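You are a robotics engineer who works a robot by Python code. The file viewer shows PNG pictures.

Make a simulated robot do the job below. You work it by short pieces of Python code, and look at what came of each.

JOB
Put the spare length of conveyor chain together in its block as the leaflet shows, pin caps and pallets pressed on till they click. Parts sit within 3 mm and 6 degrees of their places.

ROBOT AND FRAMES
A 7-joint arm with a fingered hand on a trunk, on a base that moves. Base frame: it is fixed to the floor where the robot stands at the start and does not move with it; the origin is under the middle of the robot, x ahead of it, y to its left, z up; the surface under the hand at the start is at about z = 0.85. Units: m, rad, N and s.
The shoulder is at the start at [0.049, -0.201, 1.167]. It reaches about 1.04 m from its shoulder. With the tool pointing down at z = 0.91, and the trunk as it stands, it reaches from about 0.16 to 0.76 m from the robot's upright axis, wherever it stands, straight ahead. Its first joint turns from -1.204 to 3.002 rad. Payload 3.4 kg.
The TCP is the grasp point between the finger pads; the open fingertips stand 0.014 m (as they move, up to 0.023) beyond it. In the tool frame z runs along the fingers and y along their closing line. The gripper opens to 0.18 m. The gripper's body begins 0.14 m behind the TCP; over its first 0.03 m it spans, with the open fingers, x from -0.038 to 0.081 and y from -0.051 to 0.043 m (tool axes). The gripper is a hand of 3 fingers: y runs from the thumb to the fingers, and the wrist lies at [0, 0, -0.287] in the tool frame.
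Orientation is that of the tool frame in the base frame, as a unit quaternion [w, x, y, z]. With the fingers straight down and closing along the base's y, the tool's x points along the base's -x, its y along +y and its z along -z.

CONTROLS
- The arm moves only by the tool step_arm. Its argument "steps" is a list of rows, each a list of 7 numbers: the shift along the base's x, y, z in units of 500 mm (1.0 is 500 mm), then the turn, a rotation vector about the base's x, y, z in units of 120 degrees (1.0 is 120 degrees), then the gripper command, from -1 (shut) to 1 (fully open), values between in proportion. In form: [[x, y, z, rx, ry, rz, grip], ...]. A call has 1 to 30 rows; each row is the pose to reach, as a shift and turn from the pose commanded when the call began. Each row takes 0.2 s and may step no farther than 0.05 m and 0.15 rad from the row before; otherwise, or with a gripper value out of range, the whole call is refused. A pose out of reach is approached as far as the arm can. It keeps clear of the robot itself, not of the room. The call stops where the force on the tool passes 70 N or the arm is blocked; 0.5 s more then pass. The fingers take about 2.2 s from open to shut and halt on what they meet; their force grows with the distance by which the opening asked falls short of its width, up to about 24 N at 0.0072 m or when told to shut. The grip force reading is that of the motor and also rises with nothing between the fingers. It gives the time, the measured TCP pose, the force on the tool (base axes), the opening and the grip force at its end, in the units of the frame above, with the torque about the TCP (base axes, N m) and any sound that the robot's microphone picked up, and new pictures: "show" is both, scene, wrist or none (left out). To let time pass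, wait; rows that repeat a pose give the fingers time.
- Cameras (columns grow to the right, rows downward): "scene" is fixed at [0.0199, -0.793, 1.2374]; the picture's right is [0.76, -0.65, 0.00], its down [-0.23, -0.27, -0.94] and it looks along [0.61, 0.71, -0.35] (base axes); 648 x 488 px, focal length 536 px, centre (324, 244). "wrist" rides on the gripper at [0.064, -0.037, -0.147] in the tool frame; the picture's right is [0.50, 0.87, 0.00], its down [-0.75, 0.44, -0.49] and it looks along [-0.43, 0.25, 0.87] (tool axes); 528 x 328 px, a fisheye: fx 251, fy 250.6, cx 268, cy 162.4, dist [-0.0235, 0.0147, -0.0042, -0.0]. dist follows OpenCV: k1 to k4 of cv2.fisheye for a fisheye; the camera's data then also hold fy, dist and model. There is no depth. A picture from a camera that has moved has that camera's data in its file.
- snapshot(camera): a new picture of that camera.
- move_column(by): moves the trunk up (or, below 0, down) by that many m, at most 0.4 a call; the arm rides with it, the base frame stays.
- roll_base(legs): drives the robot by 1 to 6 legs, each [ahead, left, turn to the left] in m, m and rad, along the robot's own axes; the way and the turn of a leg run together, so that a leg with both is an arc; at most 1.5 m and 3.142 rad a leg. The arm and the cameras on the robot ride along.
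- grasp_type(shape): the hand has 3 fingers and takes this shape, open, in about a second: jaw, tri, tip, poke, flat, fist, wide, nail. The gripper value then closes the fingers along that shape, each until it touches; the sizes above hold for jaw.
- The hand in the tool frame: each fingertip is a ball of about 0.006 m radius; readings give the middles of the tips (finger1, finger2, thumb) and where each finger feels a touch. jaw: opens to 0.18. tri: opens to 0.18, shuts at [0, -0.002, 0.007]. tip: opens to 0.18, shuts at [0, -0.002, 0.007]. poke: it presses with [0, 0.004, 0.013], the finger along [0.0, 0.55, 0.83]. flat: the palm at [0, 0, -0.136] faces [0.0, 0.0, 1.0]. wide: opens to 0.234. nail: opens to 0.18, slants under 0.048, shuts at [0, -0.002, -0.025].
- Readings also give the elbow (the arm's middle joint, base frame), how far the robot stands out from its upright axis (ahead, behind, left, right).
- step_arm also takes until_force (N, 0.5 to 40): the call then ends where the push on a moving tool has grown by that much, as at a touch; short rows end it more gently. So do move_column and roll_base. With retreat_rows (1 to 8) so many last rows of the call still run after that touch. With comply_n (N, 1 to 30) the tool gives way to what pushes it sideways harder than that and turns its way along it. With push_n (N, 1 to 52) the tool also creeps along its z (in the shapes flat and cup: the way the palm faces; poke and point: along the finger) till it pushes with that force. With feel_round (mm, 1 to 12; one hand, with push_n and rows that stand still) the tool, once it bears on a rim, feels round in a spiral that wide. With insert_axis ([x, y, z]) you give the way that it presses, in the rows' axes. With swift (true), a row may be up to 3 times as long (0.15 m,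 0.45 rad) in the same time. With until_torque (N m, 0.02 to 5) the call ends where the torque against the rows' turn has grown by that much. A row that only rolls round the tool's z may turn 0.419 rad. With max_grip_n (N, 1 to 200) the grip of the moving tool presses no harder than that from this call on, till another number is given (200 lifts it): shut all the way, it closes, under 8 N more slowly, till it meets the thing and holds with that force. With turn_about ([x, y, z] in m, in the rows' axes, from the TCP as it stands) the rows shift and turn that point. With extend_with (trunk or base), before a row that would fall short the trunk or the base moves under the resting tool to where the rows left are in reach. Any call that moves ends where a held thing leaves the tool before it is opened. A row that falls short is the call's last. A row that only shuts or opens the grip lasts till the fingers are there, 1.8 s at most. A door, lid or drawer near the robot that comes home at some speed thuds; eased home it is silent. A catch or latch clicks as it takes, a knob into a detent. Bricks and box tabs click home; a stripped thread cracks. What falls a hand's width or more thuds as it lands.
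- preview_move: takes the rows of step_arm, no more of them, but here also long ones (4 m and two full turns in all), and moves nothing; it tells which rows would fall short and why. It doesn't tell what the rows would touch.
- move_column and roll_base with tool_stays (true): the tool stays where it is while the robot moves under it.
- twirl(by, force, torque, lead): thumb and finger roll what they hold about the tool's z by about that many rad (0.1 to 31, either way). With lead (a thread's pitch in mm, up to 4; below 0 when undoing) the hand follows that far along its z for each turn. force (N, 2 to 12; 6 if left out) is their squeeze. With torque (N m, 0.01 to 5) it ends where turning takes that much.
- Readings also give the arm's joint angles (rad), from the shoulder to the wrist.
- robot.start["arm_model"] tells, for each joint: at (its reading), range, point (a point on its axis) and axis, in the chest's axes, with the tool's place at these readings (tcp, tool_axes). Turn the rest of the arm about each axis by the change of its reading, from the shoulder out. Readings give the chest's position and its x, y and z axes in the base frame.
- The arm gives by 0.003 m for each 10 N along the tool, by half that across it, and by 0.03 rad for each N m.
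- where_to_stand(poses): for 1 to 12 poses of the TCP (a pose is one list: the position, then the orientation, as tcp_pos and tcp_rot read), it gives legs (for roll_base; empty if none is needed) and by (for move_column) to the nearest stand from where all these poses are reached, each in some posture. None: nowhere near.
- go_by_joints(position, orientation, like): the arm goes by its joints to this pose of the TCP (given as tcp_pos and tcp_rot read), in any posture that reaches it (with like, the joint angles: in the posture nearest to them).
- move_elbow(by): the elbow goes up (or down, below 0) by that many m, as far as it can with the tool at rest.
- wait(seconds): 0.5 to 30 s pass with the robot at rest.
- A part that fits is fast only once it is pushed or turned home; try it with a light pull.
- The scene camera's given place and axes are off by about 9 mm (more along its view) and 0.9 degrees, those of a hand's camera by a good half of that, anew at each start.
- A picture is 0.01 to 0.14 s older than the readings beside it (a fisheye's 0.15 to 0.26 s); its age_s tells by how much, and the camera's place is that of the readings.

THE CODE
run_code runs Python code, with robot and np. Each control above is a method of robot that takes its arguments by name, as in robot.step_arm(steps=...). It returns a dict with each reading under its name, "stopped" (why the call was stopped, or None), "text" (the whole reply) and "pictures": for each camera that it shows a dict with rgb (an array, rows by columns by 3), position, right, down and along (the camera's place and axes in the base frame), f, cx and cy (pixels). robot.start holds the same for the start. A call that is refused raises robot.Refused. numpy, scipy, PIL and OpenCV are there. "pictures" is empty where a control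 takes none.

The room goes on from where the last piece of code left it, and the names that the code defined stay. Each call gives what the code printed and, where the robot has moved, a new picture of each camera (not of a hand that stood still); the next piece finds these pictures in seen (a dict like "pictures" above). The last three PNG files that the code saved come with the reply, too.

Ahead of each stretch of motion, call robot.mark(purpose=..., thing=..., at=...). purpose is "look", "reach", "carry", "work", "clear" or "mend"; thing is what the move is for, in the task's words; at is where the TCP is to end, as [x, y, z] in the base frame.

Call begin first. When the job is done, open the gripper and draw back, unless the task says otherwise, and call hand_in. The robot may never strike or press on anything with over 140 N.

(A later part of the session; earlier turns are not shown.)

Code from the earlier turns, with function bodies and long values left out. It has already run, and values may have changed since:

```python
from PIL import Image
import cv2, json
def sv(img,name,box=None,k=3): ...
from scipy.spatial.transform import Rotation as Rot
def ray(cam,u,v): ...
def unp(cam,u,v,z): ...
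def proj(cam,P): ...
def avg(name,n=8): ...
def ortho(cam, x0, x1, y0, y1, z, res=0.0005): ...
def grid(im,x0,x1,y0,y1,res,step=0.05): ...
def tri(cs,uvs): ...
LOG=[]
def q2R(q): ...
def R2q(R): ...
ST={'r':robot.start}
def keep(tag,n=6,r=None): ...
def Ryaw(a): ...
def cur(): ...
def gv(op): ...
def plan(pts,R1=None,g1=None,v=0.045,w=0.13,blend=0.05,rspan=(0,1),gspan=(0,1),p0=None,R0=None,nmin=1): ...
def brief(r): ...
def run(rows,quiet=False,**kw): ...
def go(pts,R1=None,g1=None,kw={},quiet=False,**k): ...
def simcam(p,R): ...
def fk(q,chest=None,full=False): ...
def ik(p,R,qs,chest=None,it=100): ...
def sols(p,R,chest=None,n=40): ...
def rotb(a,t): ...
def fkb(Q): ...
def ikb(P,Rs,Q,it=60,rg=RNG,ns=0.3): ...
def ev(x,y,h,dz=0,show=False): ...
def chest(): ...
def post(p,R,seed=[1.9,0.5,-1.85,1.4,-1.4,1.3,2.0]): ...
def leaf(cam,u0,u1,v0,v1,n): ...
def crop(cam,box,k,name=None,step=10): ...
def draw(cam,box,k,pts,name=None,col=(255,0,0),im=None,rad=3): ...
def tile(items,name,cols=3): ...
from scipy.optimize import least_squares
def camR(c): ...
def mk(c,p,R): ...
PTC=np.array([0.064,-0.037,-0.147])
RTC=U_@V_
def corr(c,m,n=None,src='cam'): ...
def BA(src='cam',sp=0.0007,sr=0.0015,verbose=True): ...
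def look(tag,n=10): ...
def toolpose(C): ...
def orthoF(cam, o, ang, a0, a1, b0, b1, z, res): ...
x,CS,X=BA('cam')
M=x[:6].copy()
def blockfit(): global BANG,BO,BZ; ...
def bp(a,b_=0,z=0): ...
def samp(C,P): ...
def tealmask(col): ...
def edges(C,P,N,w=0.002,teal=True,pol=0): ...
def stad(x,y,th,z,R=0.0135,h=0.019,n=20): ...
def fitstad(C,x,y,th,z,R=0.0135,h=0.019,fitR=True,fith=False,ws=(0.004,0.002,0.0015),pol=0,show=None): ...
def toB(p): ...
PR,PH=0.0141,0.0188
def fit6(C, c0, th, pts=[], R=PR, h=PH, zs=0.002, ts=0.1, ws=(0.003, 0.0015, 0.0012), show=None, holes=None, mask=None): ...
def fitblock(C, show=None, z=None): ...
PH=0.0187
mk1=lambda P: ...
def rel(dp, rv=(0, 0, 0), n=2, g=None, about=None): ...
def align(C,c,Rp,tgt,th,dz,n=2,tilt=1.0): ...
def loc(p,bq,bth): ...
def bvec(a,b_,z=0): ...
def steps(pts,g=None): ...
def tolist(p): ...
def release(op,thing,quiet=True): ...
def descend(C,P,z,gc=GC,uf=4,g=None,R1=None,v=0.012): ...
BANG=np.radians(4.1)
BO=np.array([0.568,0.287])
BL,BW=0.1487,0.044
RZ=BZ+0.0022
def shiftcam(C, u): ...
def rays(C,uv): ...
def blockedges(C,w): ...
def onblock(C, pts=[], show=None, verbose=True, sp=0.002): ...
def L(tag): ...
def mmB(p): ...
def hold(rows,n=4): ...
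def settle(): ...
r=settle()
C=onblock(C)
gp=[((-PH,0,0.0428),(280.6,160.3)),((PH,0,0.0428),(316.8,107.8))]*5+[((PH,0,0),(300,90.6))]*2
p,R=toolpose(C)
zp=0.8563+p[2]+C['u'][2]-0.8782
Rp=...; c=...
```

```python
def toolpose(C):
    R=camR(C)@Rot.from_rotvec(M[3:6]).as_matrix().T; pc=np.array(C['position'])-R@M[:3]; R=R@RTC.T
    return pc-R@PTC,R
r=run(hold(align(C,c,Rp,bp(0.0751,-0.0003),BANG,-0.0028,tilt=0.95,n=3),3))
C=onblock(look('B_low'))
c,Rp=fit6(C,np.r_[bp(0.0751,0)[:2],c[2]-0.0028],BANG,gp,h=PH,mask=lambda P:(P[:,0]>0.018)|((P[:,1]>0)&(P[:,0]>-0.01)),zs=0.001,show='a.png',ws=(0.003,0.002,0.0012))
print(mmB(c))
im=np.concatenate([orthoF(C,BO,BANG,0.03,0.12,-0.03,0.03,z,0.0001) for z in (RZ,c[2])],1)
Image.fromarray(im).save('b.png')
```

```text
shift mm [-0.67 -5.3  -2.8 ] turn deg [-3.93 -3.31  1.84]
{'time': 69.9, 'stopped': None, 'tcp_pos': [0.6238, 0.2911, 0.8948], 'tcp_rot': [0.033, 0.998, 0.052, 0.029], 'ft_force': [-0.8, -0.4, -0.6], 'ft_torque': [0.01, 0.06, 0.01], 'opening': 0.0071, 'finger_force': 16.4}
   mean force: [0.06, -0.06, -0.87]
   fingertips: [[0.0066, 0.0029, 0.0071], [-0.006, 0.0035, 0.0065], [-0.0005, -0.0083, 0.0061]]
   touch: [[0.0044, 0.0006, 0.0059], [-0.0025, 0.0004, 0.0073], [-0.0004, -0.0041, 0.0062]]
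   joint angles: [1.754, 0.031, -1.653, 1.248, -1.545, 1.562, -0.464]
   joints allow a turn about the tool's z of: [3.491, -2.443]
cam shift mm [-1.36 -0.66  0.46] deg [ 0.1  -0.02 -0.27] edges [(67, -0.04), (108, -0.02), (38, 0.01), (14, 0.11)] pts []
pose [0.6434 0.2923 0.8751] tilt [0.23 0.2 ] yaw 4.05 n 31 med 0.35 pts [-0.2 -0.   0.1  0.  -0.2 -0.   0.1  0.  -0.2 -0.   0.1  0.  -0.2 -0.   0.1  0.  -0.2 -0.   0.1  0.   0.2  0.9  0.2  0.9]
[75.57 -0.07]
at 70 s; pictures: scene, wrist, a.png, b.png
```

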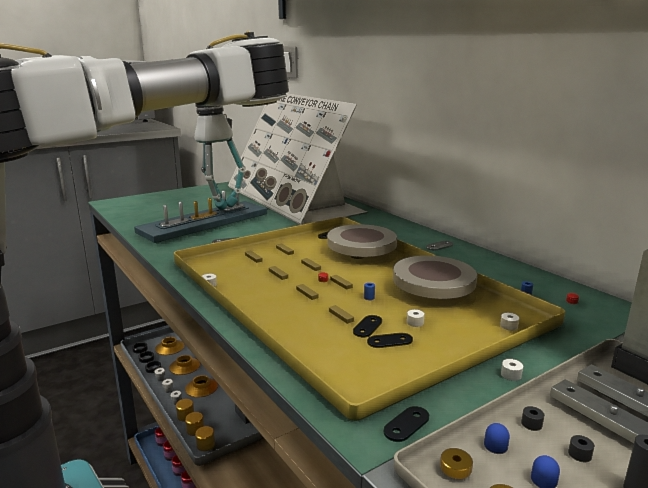

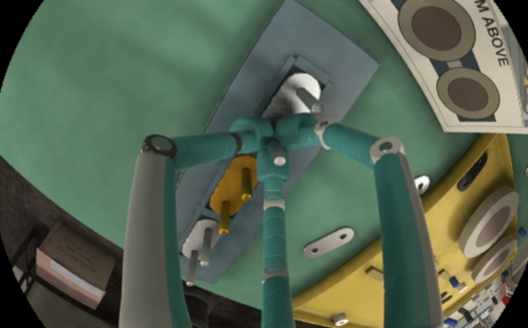

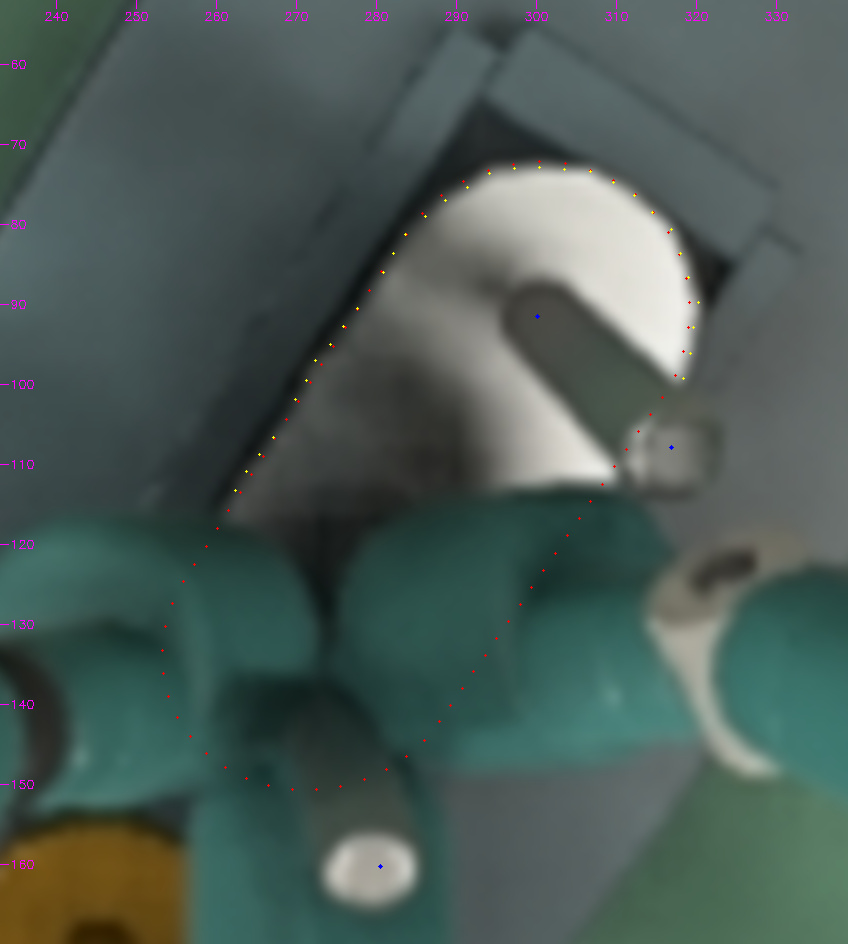

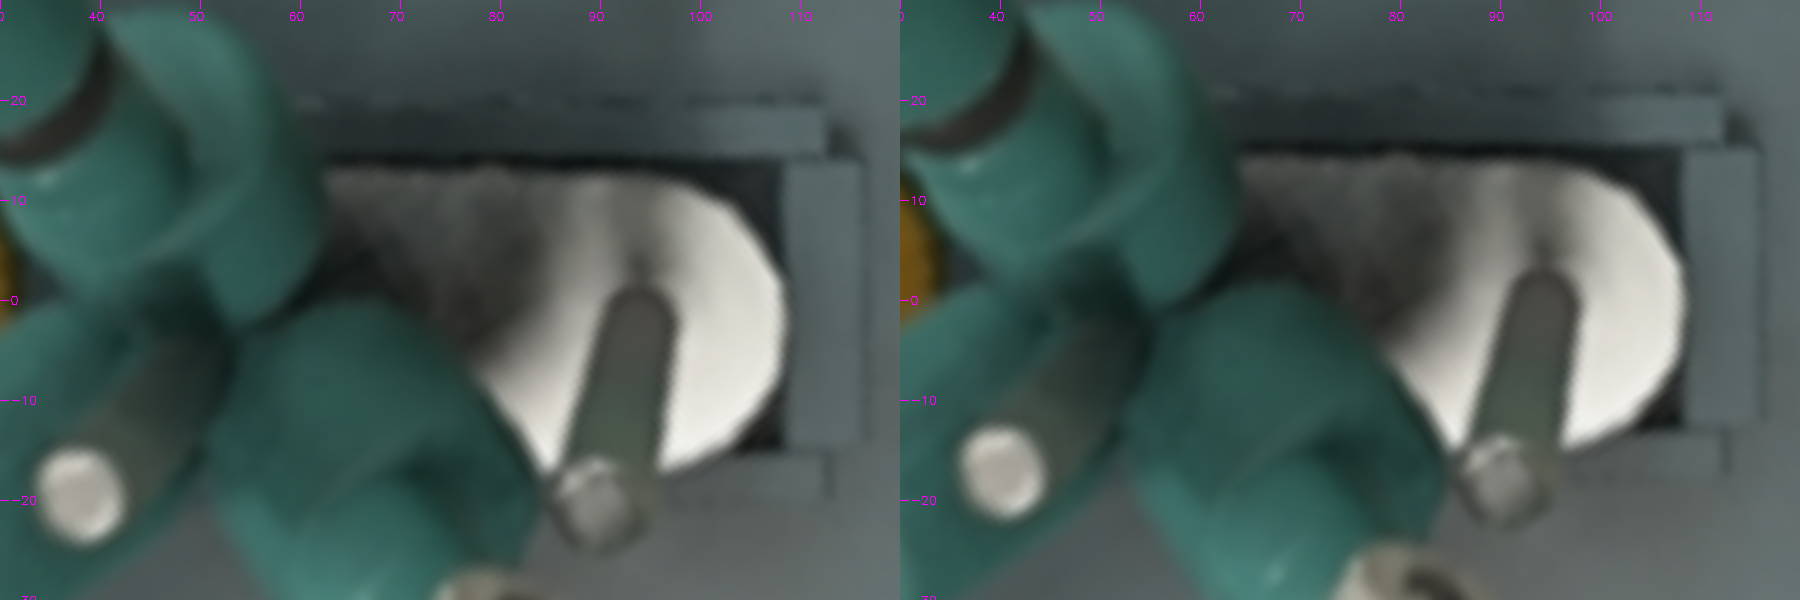

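```python
p,R=toolpose(C);ab=c-p
rows=[]
for z in (0.0003,0.0015,0.003,0.0045,0.006,0.0075): rows+=rel(bvec(-0.001,-0.0005,-z),[0,0,0.016],1,about=ab)
r=run(rows,until_force=2.5)
C=onblock(look('B_down')); crop(C,(240,50,340,170),8,'a.png');print(toolpose(C)[0])
S1=avg('scene',16);crop(S1,(180,180,270,230),16,'c.png',step=5);
```

```text
{'time': 71.4, 'stopped': "stopped in row 5: the force on the tool changed by as much as was asked; the commanded pose now lies on the row's line, as far along as the tool got", 'tcp_pos': [0.6212, 0.2912, 0.893], 'tcp_rot': [0.032, 0.998, 0.056, 0.028], 'ft_force': [-0.3, 0.3, 1.3], 'ft_torque': [-0.01, -0.02, 0.01], 'opening': 0.0076, 'finger_force': 16.0}
   fingertips: [[0.0066, 0.0029, 0.0071], [-0.006, 0.0035, 0.0065], [-0.0005, -0.0083, 0.0061]]
   touch: [[0.0037, 0.0011, 0.0055], [-0.0039, 0.001, 0.0073], [-0.0004, -0.0035, 0.0059]]
   joint angles: [1.752, 0.038, -1.653, 1.257, -1.545, 1.56, -0.471]
   joints allow a turn about the tool's z of: [3.491, -2.443]
   stopped in row 5: the force on the tool changed by as much as was asked; the commanded pose now lies on the row's line, as far along as the tool got
cam shift mm [-1.07 -0.87 -0.37] deg [ 0.08 -0.01 -0.19] edges [(64, -0.04), (108, 0.01), (36, -0.01), (12, 0.1)] pts []
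[0.6221 0.29   0.8949]
at 71 s; pictures: scene, wrist, a.png, c.png
```

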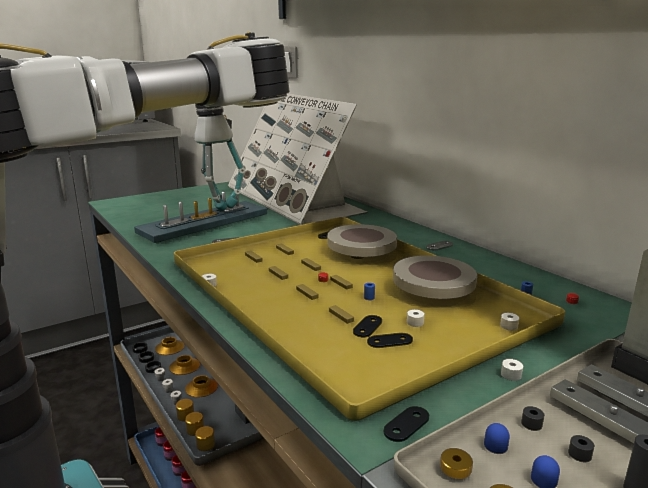

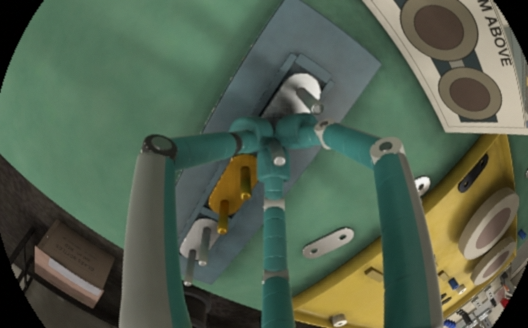

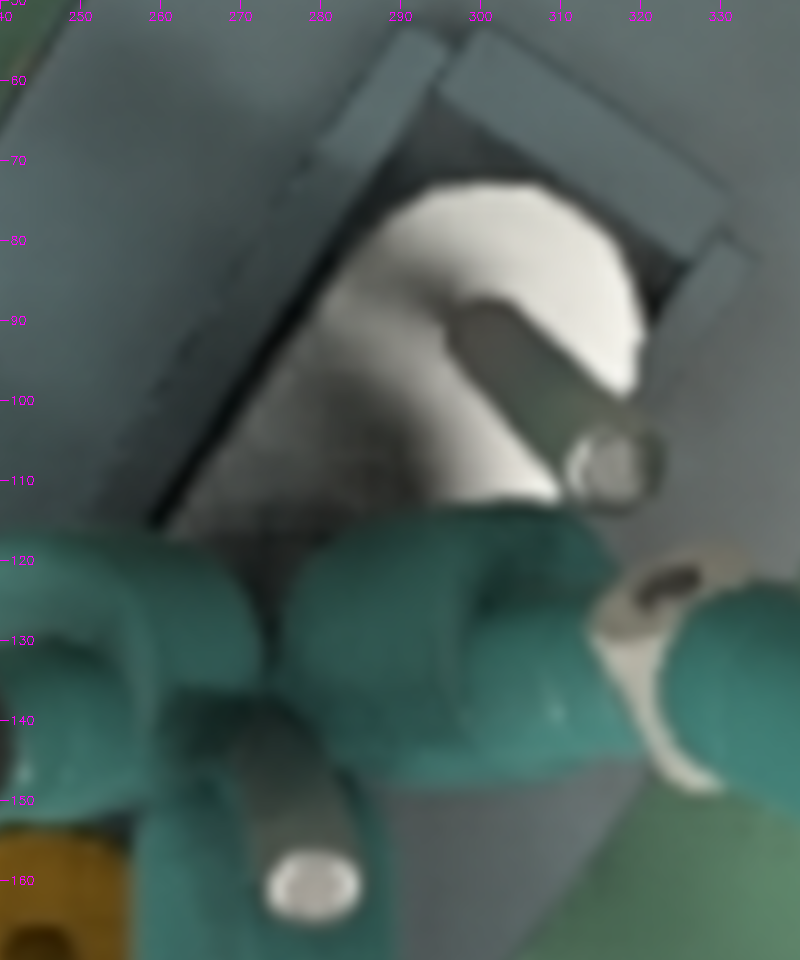

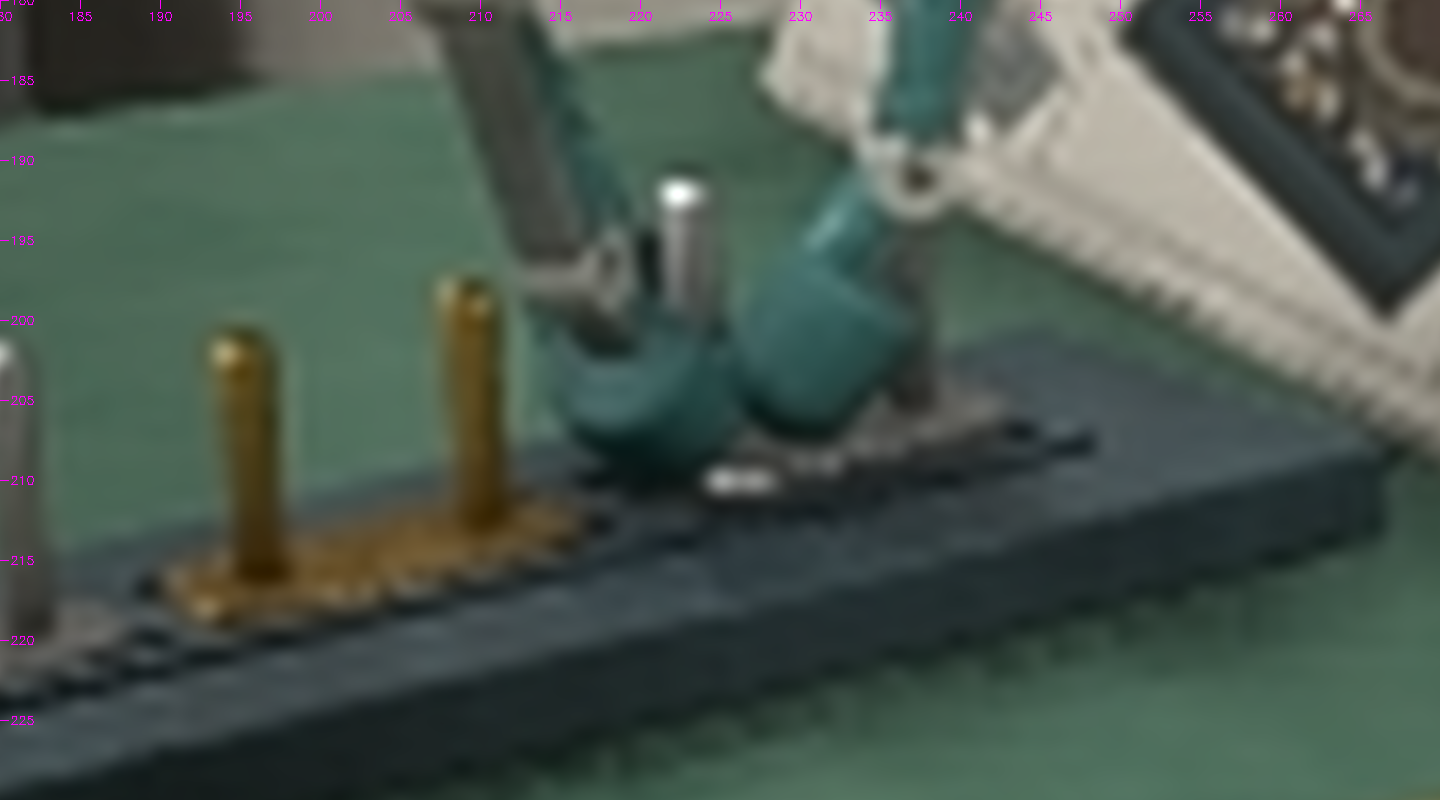

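```python
gp=[((-PH,0,0.0428),(279.3,160.8)),((PH,0,0.0428),(316.8,108.3))]*5+[((PH,0,0),(300.6,91.8))]*2
c,Rp=fit6(C,np.r_[bp(0.074,-0.001)[:2],0.8728],BANG,gp,h=PH,mask=lambda P:(P[:,0]>0.018)|((P[:,1]>0)&(P[:,0]>-0.01)),zs=0.0005,ws=(0.003,0.002,0.0012))
print(mmB(c))
im=np.concatenate([orthoF(C,BO,BANG,0.03,0.12,-0.03,0.03,z,0.0001) for z in (RZ,0.8728)],1)
Image.fromarray(im).save('b.png')
```

```text
pose [0.6418 0.2913 0.8744] tilt [-0.25  0.15] yaw 3.66 n 29 med 0.19 pts [-0.1 -0.1  0.   0.1 -0.1 -0.1  0.   0.1 -0.1 -0.1  0.   0.1 -0.1 -0.1  0.   0.1 -0.1 -0.1  0.   0.1 -0.   0.2 -0.   0.2]
[73.9  -0.95]
at 71 s; pictures: b.png
```

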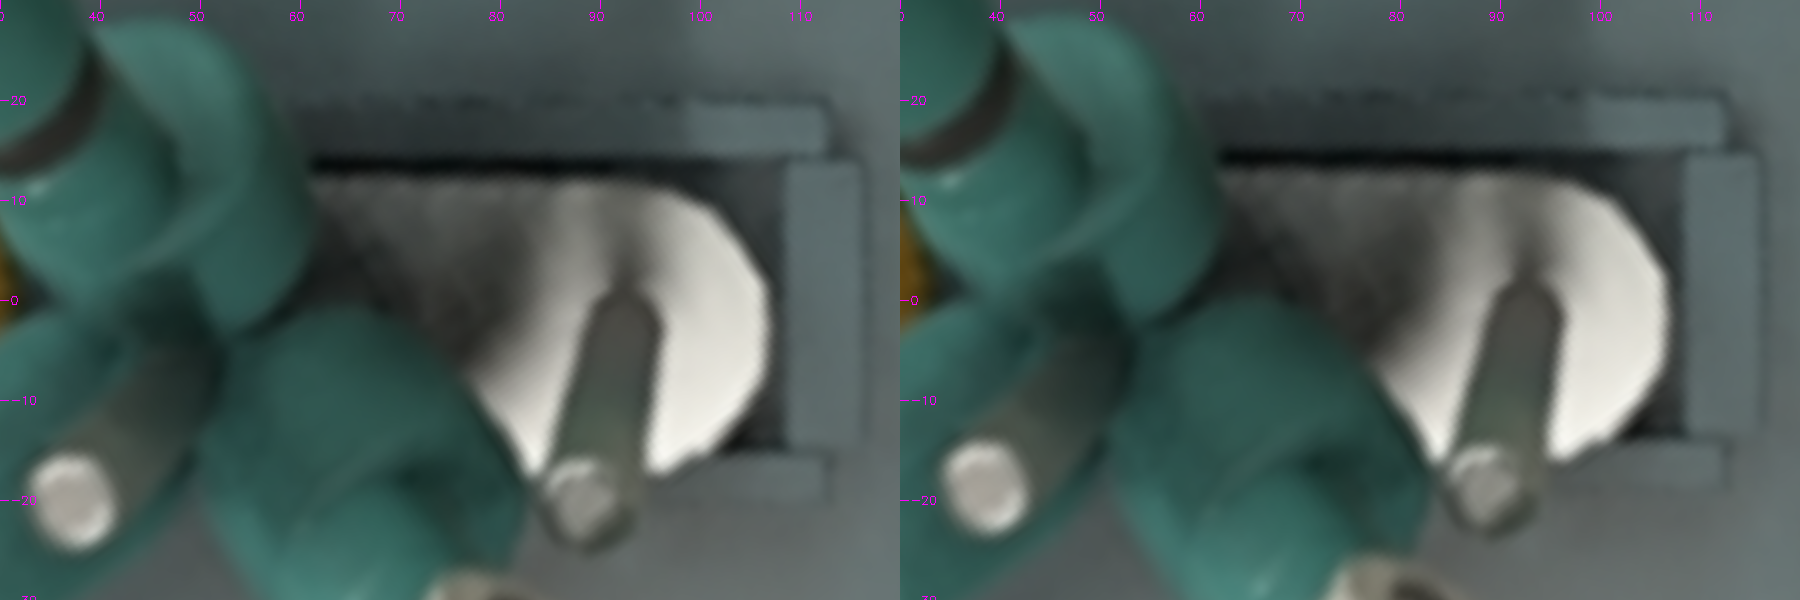

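```python
robot.mark(purpose='mend',thing='second grey pin link into the far pocket',at=[0.623,0.291,0.892])
r=run(hold(steps([np.r_[bvec(0.0005,0.0005,0.0002),0,0,0.004],np.r_[bvec(0.001,0.001,0.0002),0,0,0.009],np.r_[bvec(0.001,0.001,-0.0004),0,0,0.009]]),3))
C=onblock(look('B_down2')); print(toolpose(C)[0])
im=np.concatenate([orthoF(C,BO,BANG,0.03,0.12,-0.03,0.03,z,0.0001) for z in (RZ,0.8728)],1)
Image.fromarray(im).save('b.png')
```

```text
{'time': 73.3, 'stopped': None, 'tcp_pos': [0.6225, 0.2901, 0.8933], 'tcp_rot': [0.035, 0.997, 0.064, 0.03], 'ft_force': [0.7, 0.3, -0.8], 'ft_torque': [-0.01, 0.06, 0.02], 'opening': 0.0067, 'finger_force': 16.7}
   mean force: [0.33, -0.1, -0.9]
   fingertips: [[0.0066, 0.0029, 0.0071], [-0.006, 0.0035, 0.0065], [-0.0005, -0.0083, 0.0061]]
   touch: [[0.0041, 0.0007, 0.0065], [-0.0029, 0.0014, 0.0081], [0.0, -0.0048, 0.0061]]
   joint angles: [1.752, 0.035, -1.655, 1.255, -1.548, 1.559, -0.485]
   joints allow a turn about the tool's z of: [3.491, -2.443]
cam shift mm [-1.07  0.33 -0.36] deg [ 0.11  0.01 -0.21] edges [(64, -0.04), (110, -0.05), (37, -0.01), (10, 0.09)] pts []
[0.6231 0.2906 0.8944]
at 73 s; pictures: scene, wrist, b.png
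```

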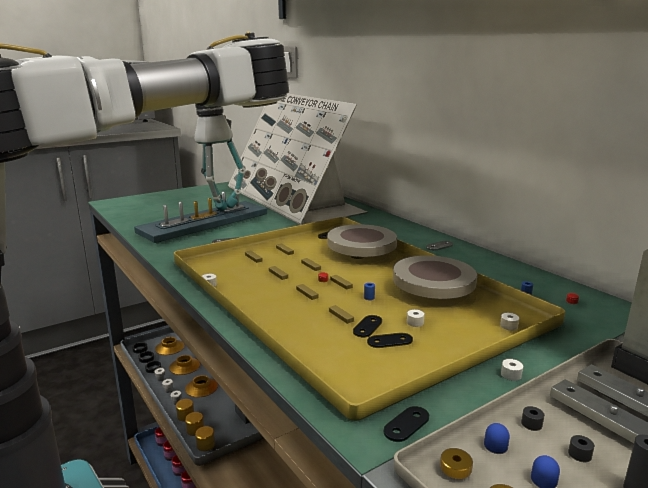

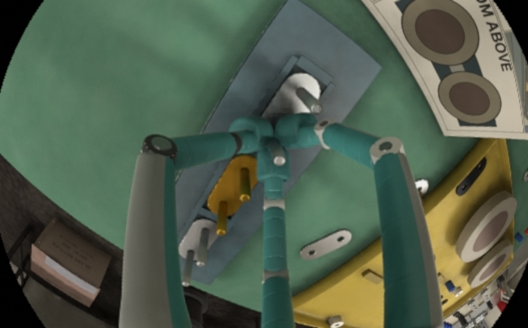

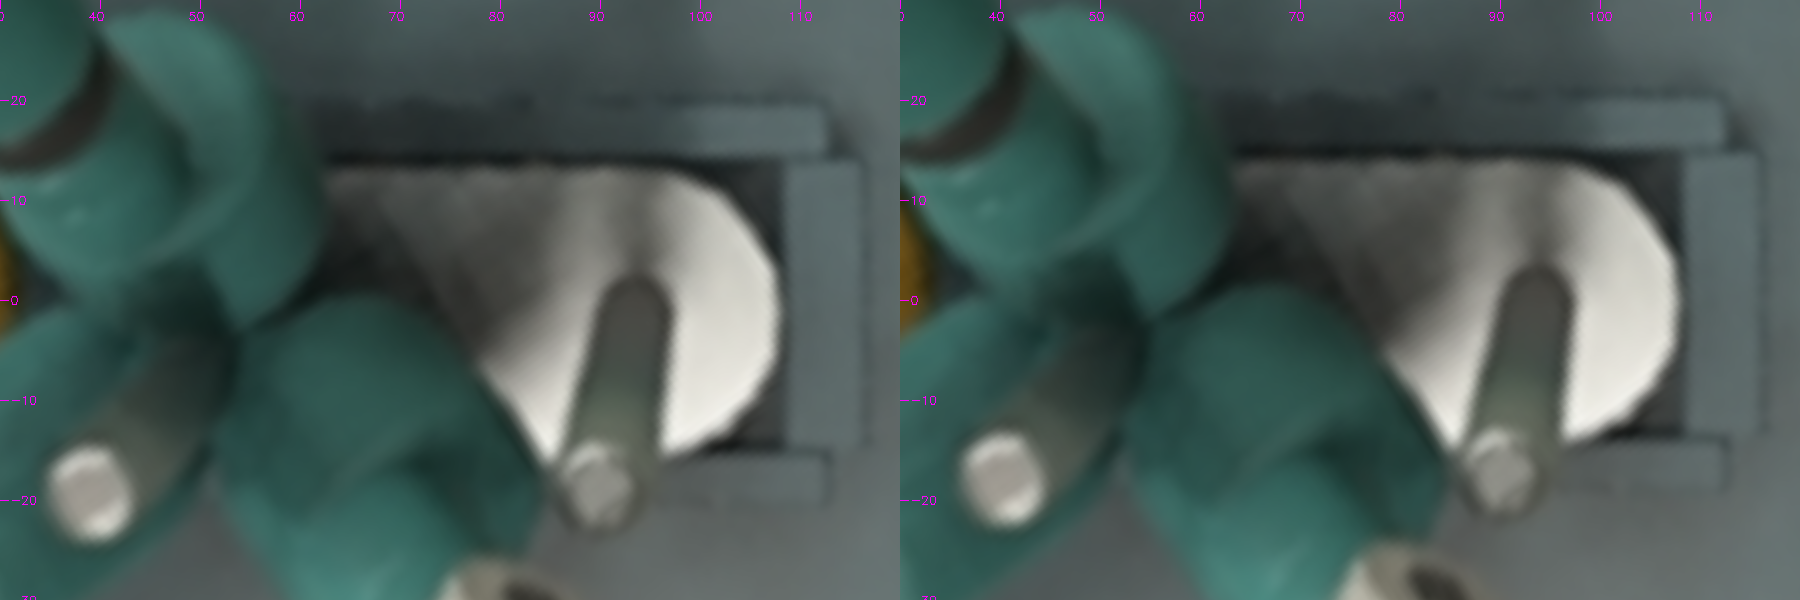

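```python
r=run(steps([[0,0,-z] for z in (0.001,0.0022,0.0034,0.0046,0.006)]),until_force=2.5)
release(0.022,'second grey pin link')
C=onblock(look('B_rel')); print(toolpose(C)[0])
crop(C,(180,50,340,300),5,'a.png')
S1=avg('scene',16);crop(S1,(180,180,270,230),16,'c.png',step=5);
```

```text
{'time': 74.9, 'stopped': "stopped in row 5: the force on the tool changed by as much as was asked; the commanded pose now lies on the row's line, as far along as the tool got", 'tcp_pos': [0.6228, 0.2903, 0.89], 'tcp_rot': [0.035, 0.997, 0.064, 0.03], 'ft_force': [-0.7, 0.3, 0.9], 'ft_torque': [0.0, 0.03, 0.04], 'opening': 0.0076, 'finger_force': 16.1}
   fingertips: [[0.0066, 0.0029, 0.0071], [-0.006, 0.0035, 0.0065], [-0.0005, -0.0083, 0.0061]]
   touch: [[0.003, 0.001, 0.0056], [-0.0035, 0.0012, 0.0067], [0.0009, -0.0044, 0.0065]]
   joint angles: [1.749, 0.035, -1.656, 1.253, -1.55, 1.557, -0.485]
   joints allow a turn about the tool's z of: [3.491, -2.443]
   stopped in row 5: the force on the tool changed by as much as was asked; the commanded pose now lies on the row's line, as far along as the tool got
cam shift mm [-1.52  0.26 -0.18] deg [ 0.03  0.01 -0.22] edges [(74, -0.05), (109, -0.06), (37, 0.03), (13, 0.05)] pts []
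[0.6227 0.291  0.8921]
at 76 s; pictures: scene, wrist, a.png, c.png
```

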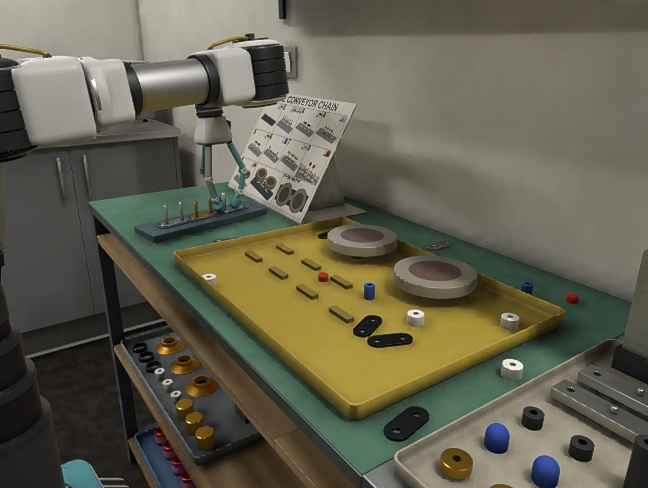

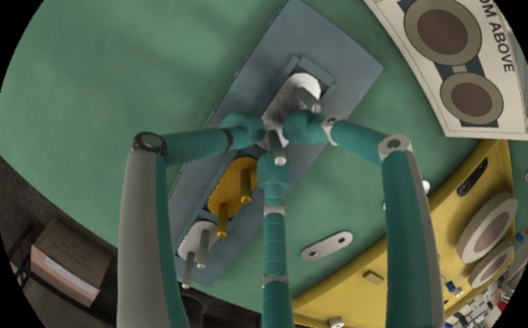

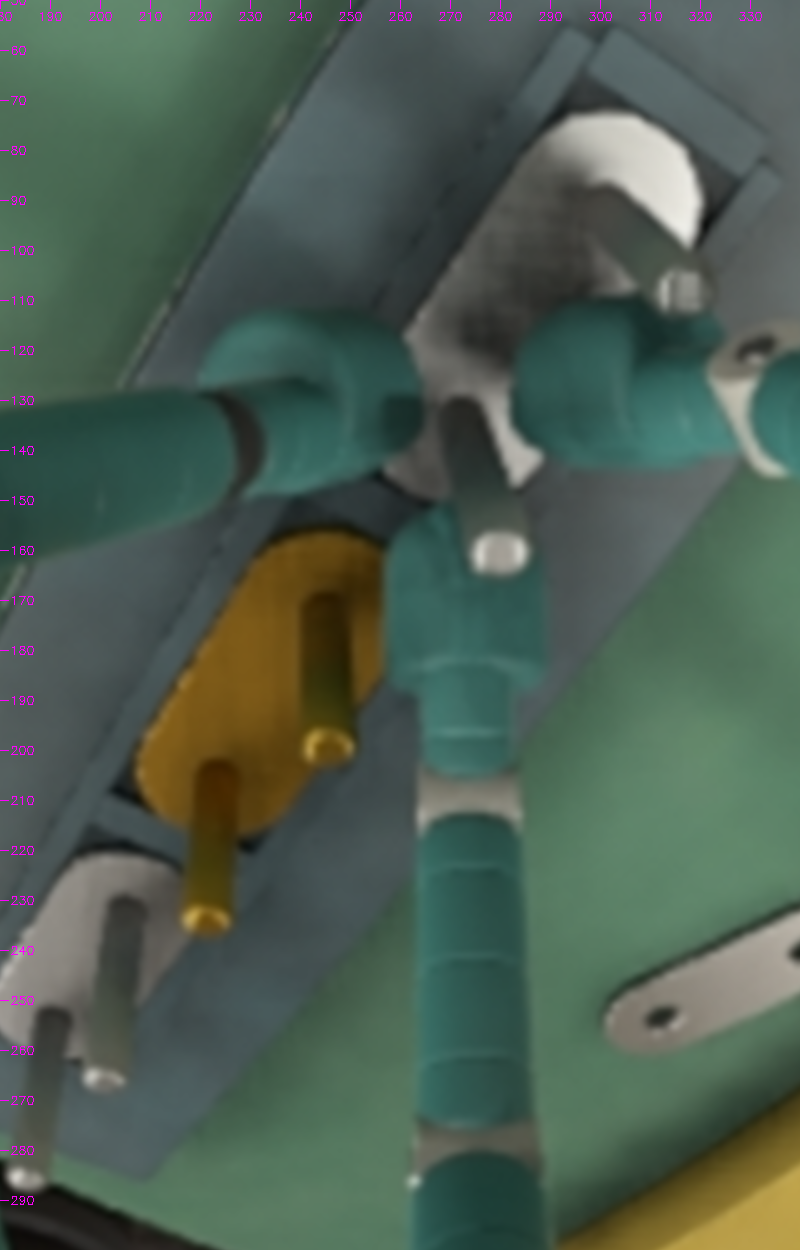

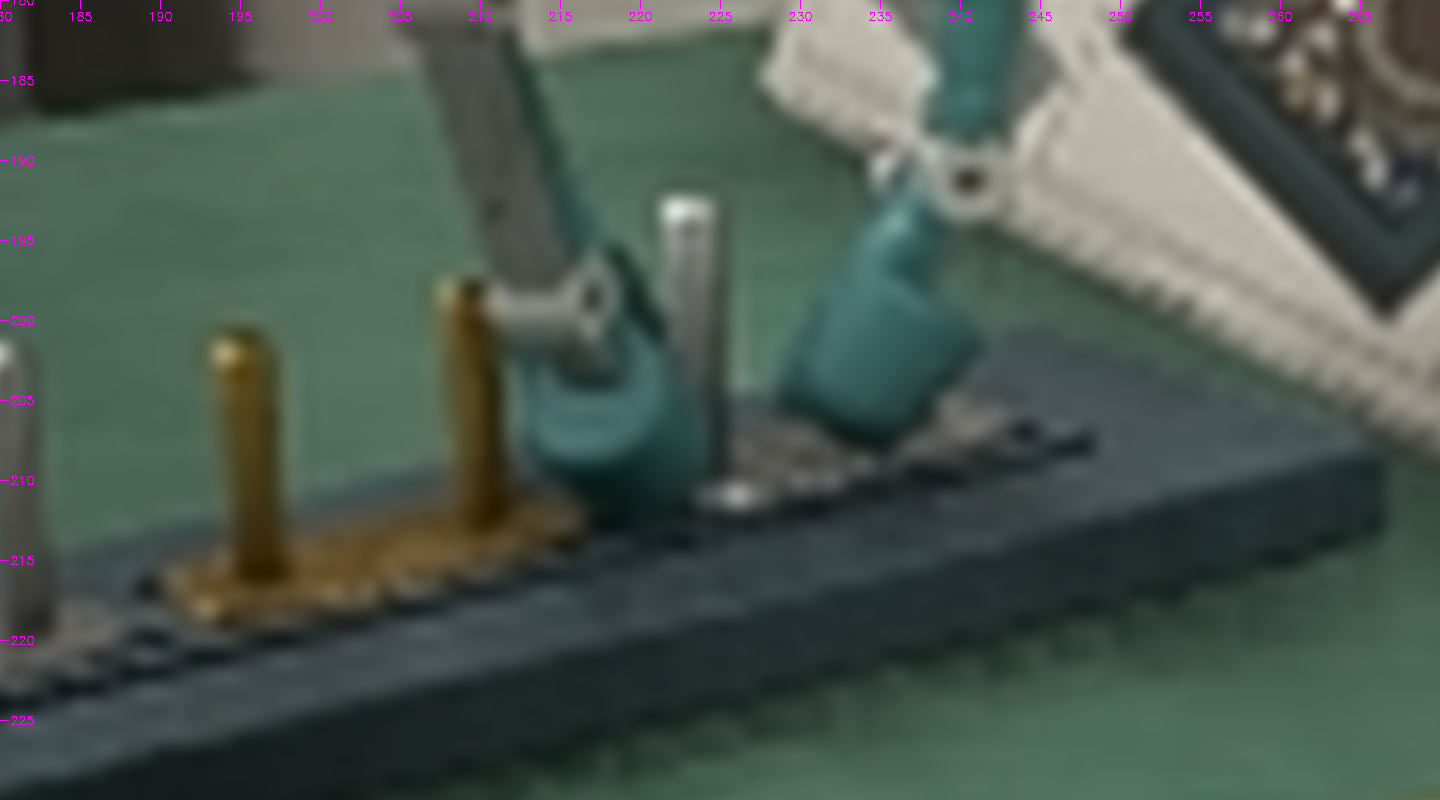

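```python
PC=np.array([0,-0.0064,0])
k2=(X['k2a']+X['k2b'])/2;d=X['k2b']-X['k2a'];th2=np.arctan2(d[1],d[0]);Rg=Ryaw(np.pi+th2)
tg=k2-Rg@PC;tg[2]=0.89
robot.mark(purpose='reach',thing='black inner plate',at=tolist([tg[0],tg[1],0.866]))
p0,_=cur()
rows=plan([p0+[0,0,0.07],tg+[0,0,0.055],tg],Rg,gv(0.054),rspan=(0.1,0.9),gspan=(0.15,0.7),blend=0.035)
print(len(rows),robot.preview_move(steps=rows)['text'])
r=run(hold(rows))
C=look('k2_pre')
v=fitstad(C,k2[0],k2[1],th2,0.8563,R=PR,h=PH,fith=True,show='b.png')
sv(C['rgb'],'a.png',None,3)
```

```text
19 every row is in reach
fingertips at the last pose, as now bent (base frame): [[0.517, -0.376, 0.882], [0.491, -0.362, 0.882], [0.515, -0.347, 0.882]]
{'time': 81.2, 'stopped': None, 'tcp_pos': [0.5062, -0.363, 0.8862], 'tcp_rot': [-0.001, 0.971, -0.24, 0.0], 'ft_force': [-0.2, -0.1, 0.7], 'ft_torque': [0.04, -0.01, -0.02], 'opening': 0.0534, 'finger_force': 0.1}
   mean force: [0.23, 0.22, -0.29]
   fingertips: [[0.0277, 0.0162, 0.0078], [-0.0291, 0.0166, 0.0073], [0.0002, -0.0328, 0.0077]]
   joint angles: [1.674, 1.562, -1.566, 1.695, -1.573, 1.585, -0.956]
   joints allow a turn about the tool's z of: [3.84, -1.92]
stadium [ 0.5088 -0.3556] deg -27.82 R 14.12 h 18.75 n 75 med 0.09 mm
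at 81 s; pictures: scene, wrist, b.png, a.png
```

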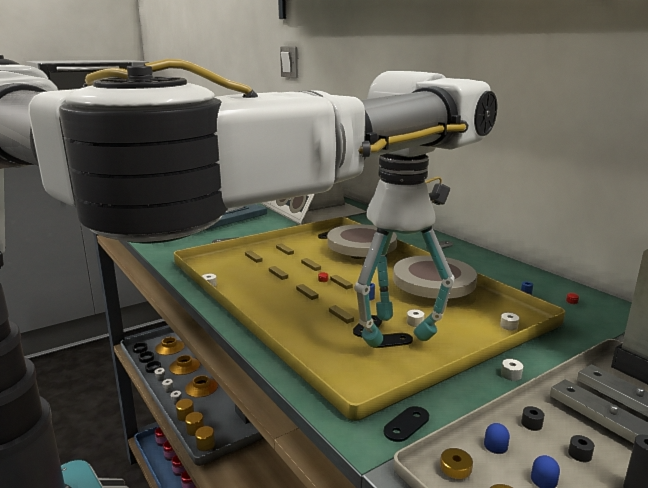

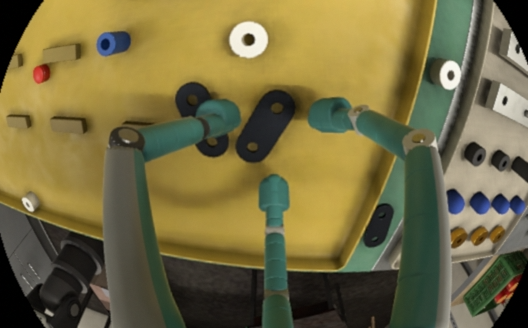

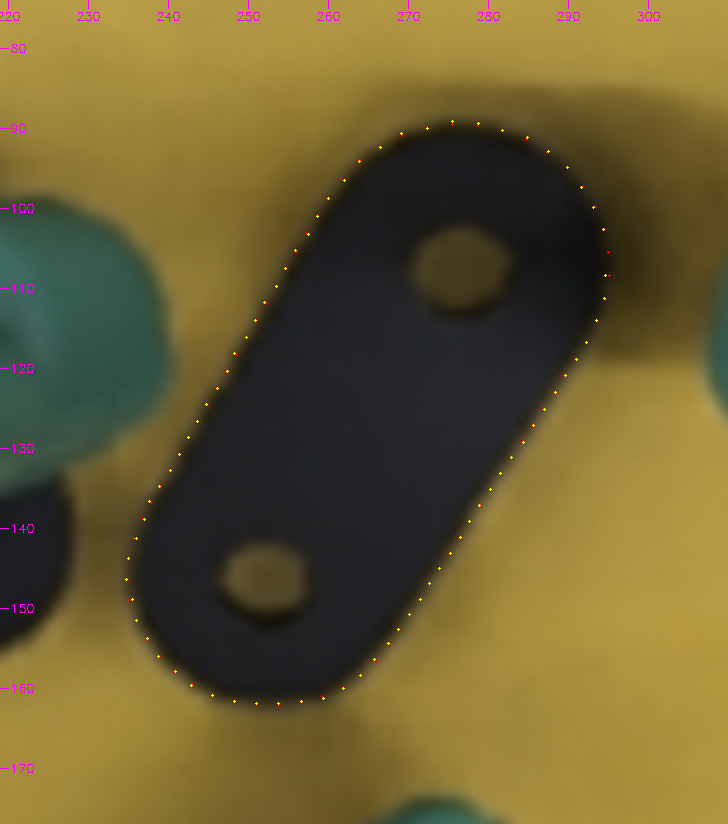

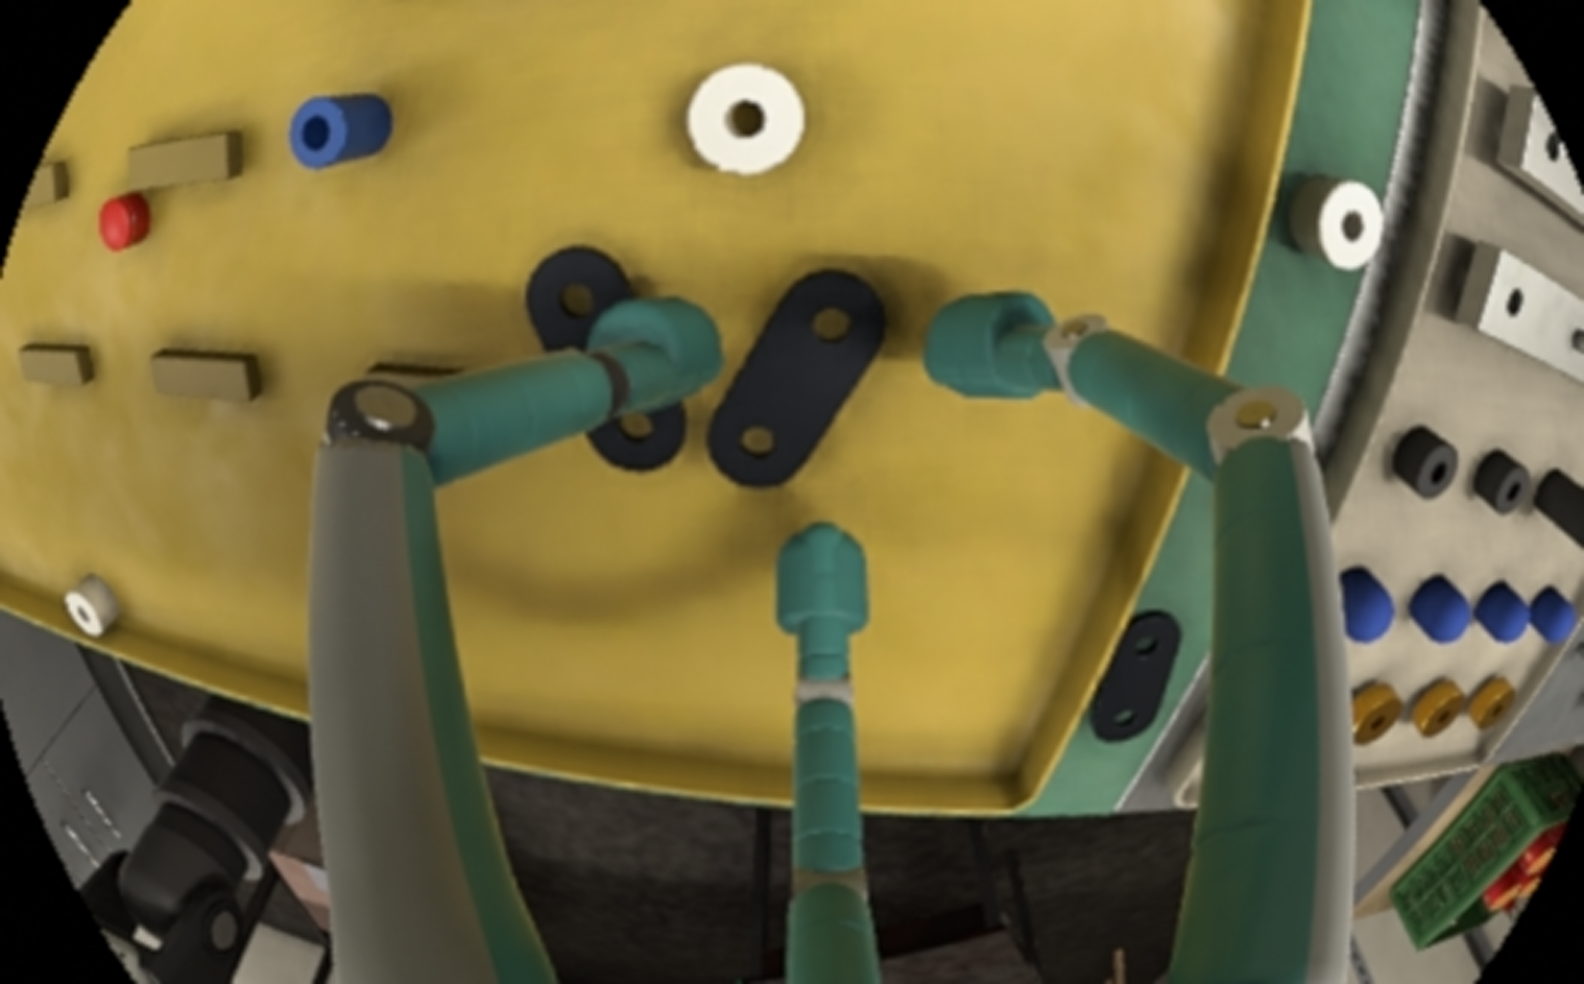

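```python
def yawof(R): return np.arctan2(-R[1,0],-R[0,0])
def wrap(a): return (a+np.pi)%(2*np.pi)-np.pi
def touchdown(C,P,psi,gc,zend,uf=3,slow=0.012):
    p,R=toolpose(C);R1=Ryaw(psi)
    rv=Rot.from_matrix(R1@R.T).as_rotvec()
    d=P-R1@gc-p;d[2]=0;print('lateral mm',(d*1e3).round(2),'turn',np.degrees(rv).round(2),'z',p[2])
    dz=zend-p[2];n=int(np.ceil(-dz/0.005));rows=[]
    for k in range(1,n+1):
        f=min(1,k/max(1,n*0.4));rows+=rel(d*f+[0,0,dz*k/n],rv*f,1)
    return run(rows,until_force=uf)
r=touchdown(C,np.r_[v[:2],0],np.pi+v[2],PC,0.861)
C=look('k2_touch');print(toolpose(C)[0]);crop(C,(190,70,360,210),6,'a.png')
S1=avg('scene',16);crop(S1,(345,300,445,365),14,'c.png',step=5);
```

```text
lateral mm [-1.76  1.69  0.  ] turn [-0.11  0.04 -0.11] z 0.8870462465727205
{'time': 83.1, 'stopped': "stopped in row 6: the force on the tool changed by as much as was asked; the commanded pose now lies on the row's line, as far along as the tool got", 'tcp_pos': [0.5071, -0.361, 0.8688], 'tcp_rot': [-0.001, 0.971, -0.24, 0.0], 'ft_force': [0.0, -0.1, -1.0], 'ft_torque': [0.0, -0.01, 0.02], 'opening': 0.0543, 'finger_force': 0.0}
   fingertips: [[0.0286, 0.0172, 0.007], [-0.0291, 0.0166, 0.0073], [0.0002, -0.0328, 0.0077]]
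   joint angles: [1.641, 1.56, -1.578, 1.698, -1.58, 1.541, -0.951]
   joints allow a turn about the tool's z of: [3.84, -1.92]
   stopped in row 6: the force on the tool changed by as much as was asked; the commanded pose now lies on the row's line, as far along as the tool got
[ 0.5072 -0.3598  0.8701]
at 83 s; pictures: scene, wrist, a.png, c.png
```

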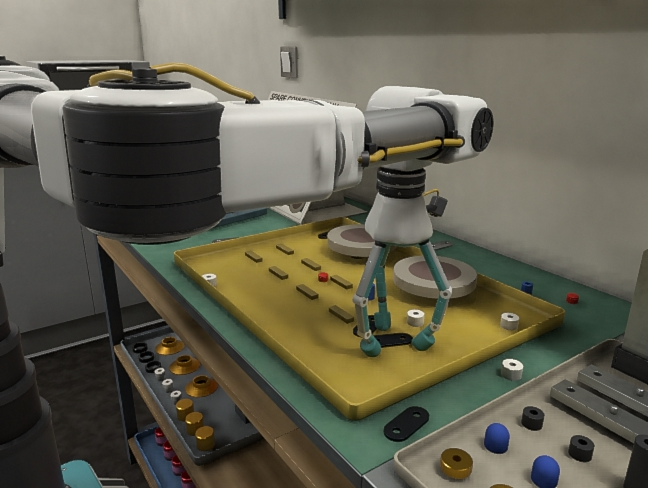

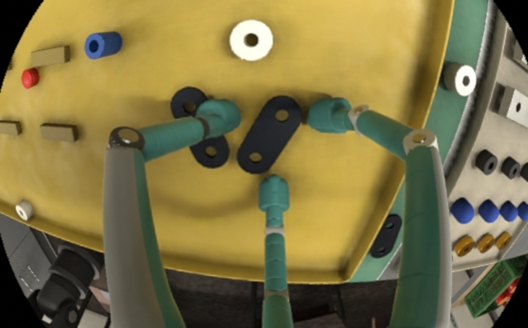

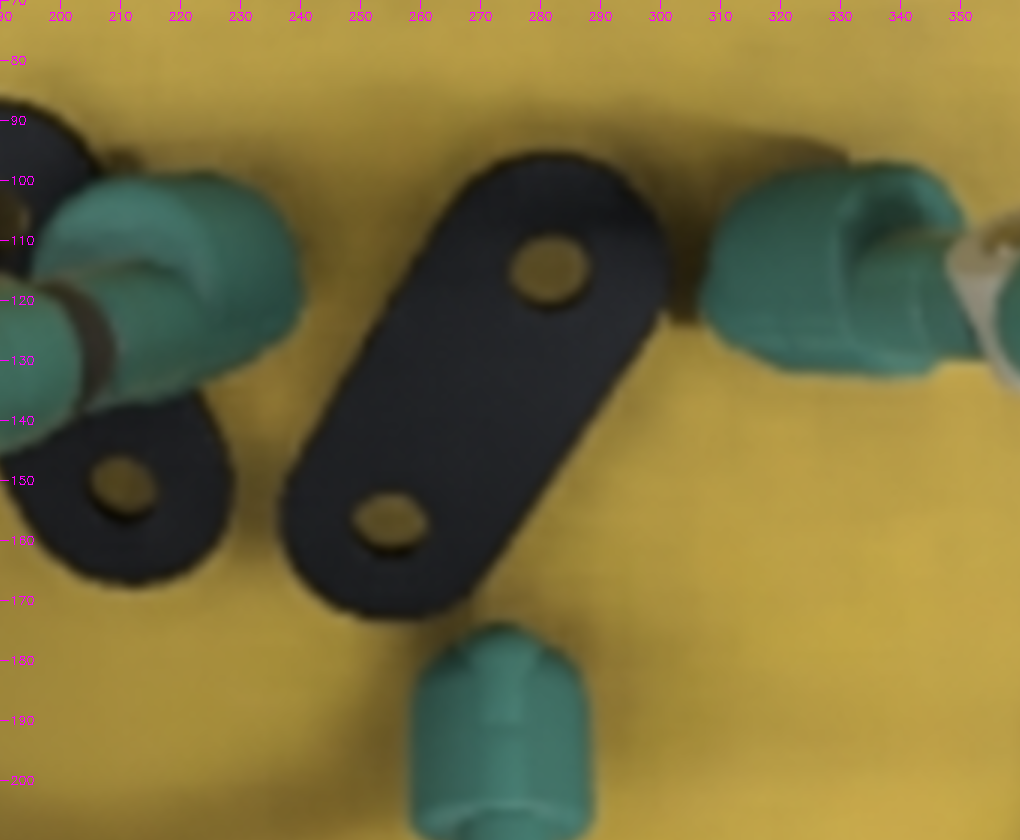

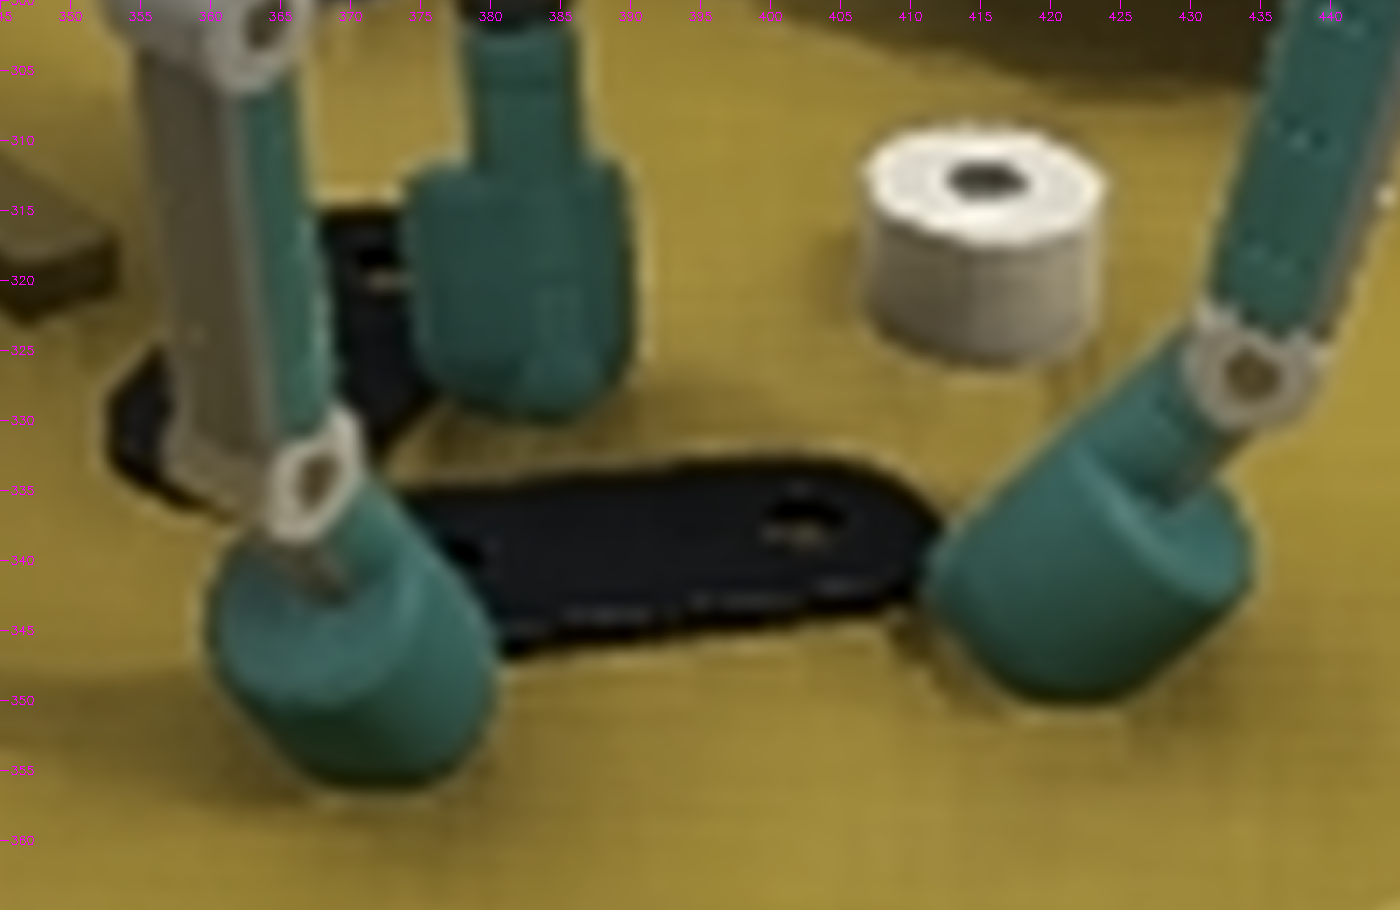

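```python
r=run(steps([[0,0,0]]*3),push_n=3)
```

```text
{'time': 84.1, 'stopped': None, 'tcp_pos': [0.5066, -0.3611, 0.8683], 'tcp_rot': [-0.001, 0.971, -0.24, 0.0], 'ft_force': [0.2, 0.3, 3.9], 'ft_torque': [-0.04, 0.04, -0.02], 'opening': 0.0549, 'finger_force': 0.0}
   mean force: [-0.08, -0.39, 2.34]
   fingertips: [[0.0292, 0.0157, 0.0067], [-0.0291, 0.0166, 0.0073], [0.0002, -0.0328, 0.0077]]
   touch: [[0.0285, 0.0172, 0.0144], [-0.029, 0.0177, 0.0145], -]
   joint angles: [1.637, 1.562, -1.576, 1.7, -1.58, 1.539, -0.951]
   joints allow a turn about the tool's z of: [3.84, -1.92]
at 84 s; pictures: scene, wrist
```

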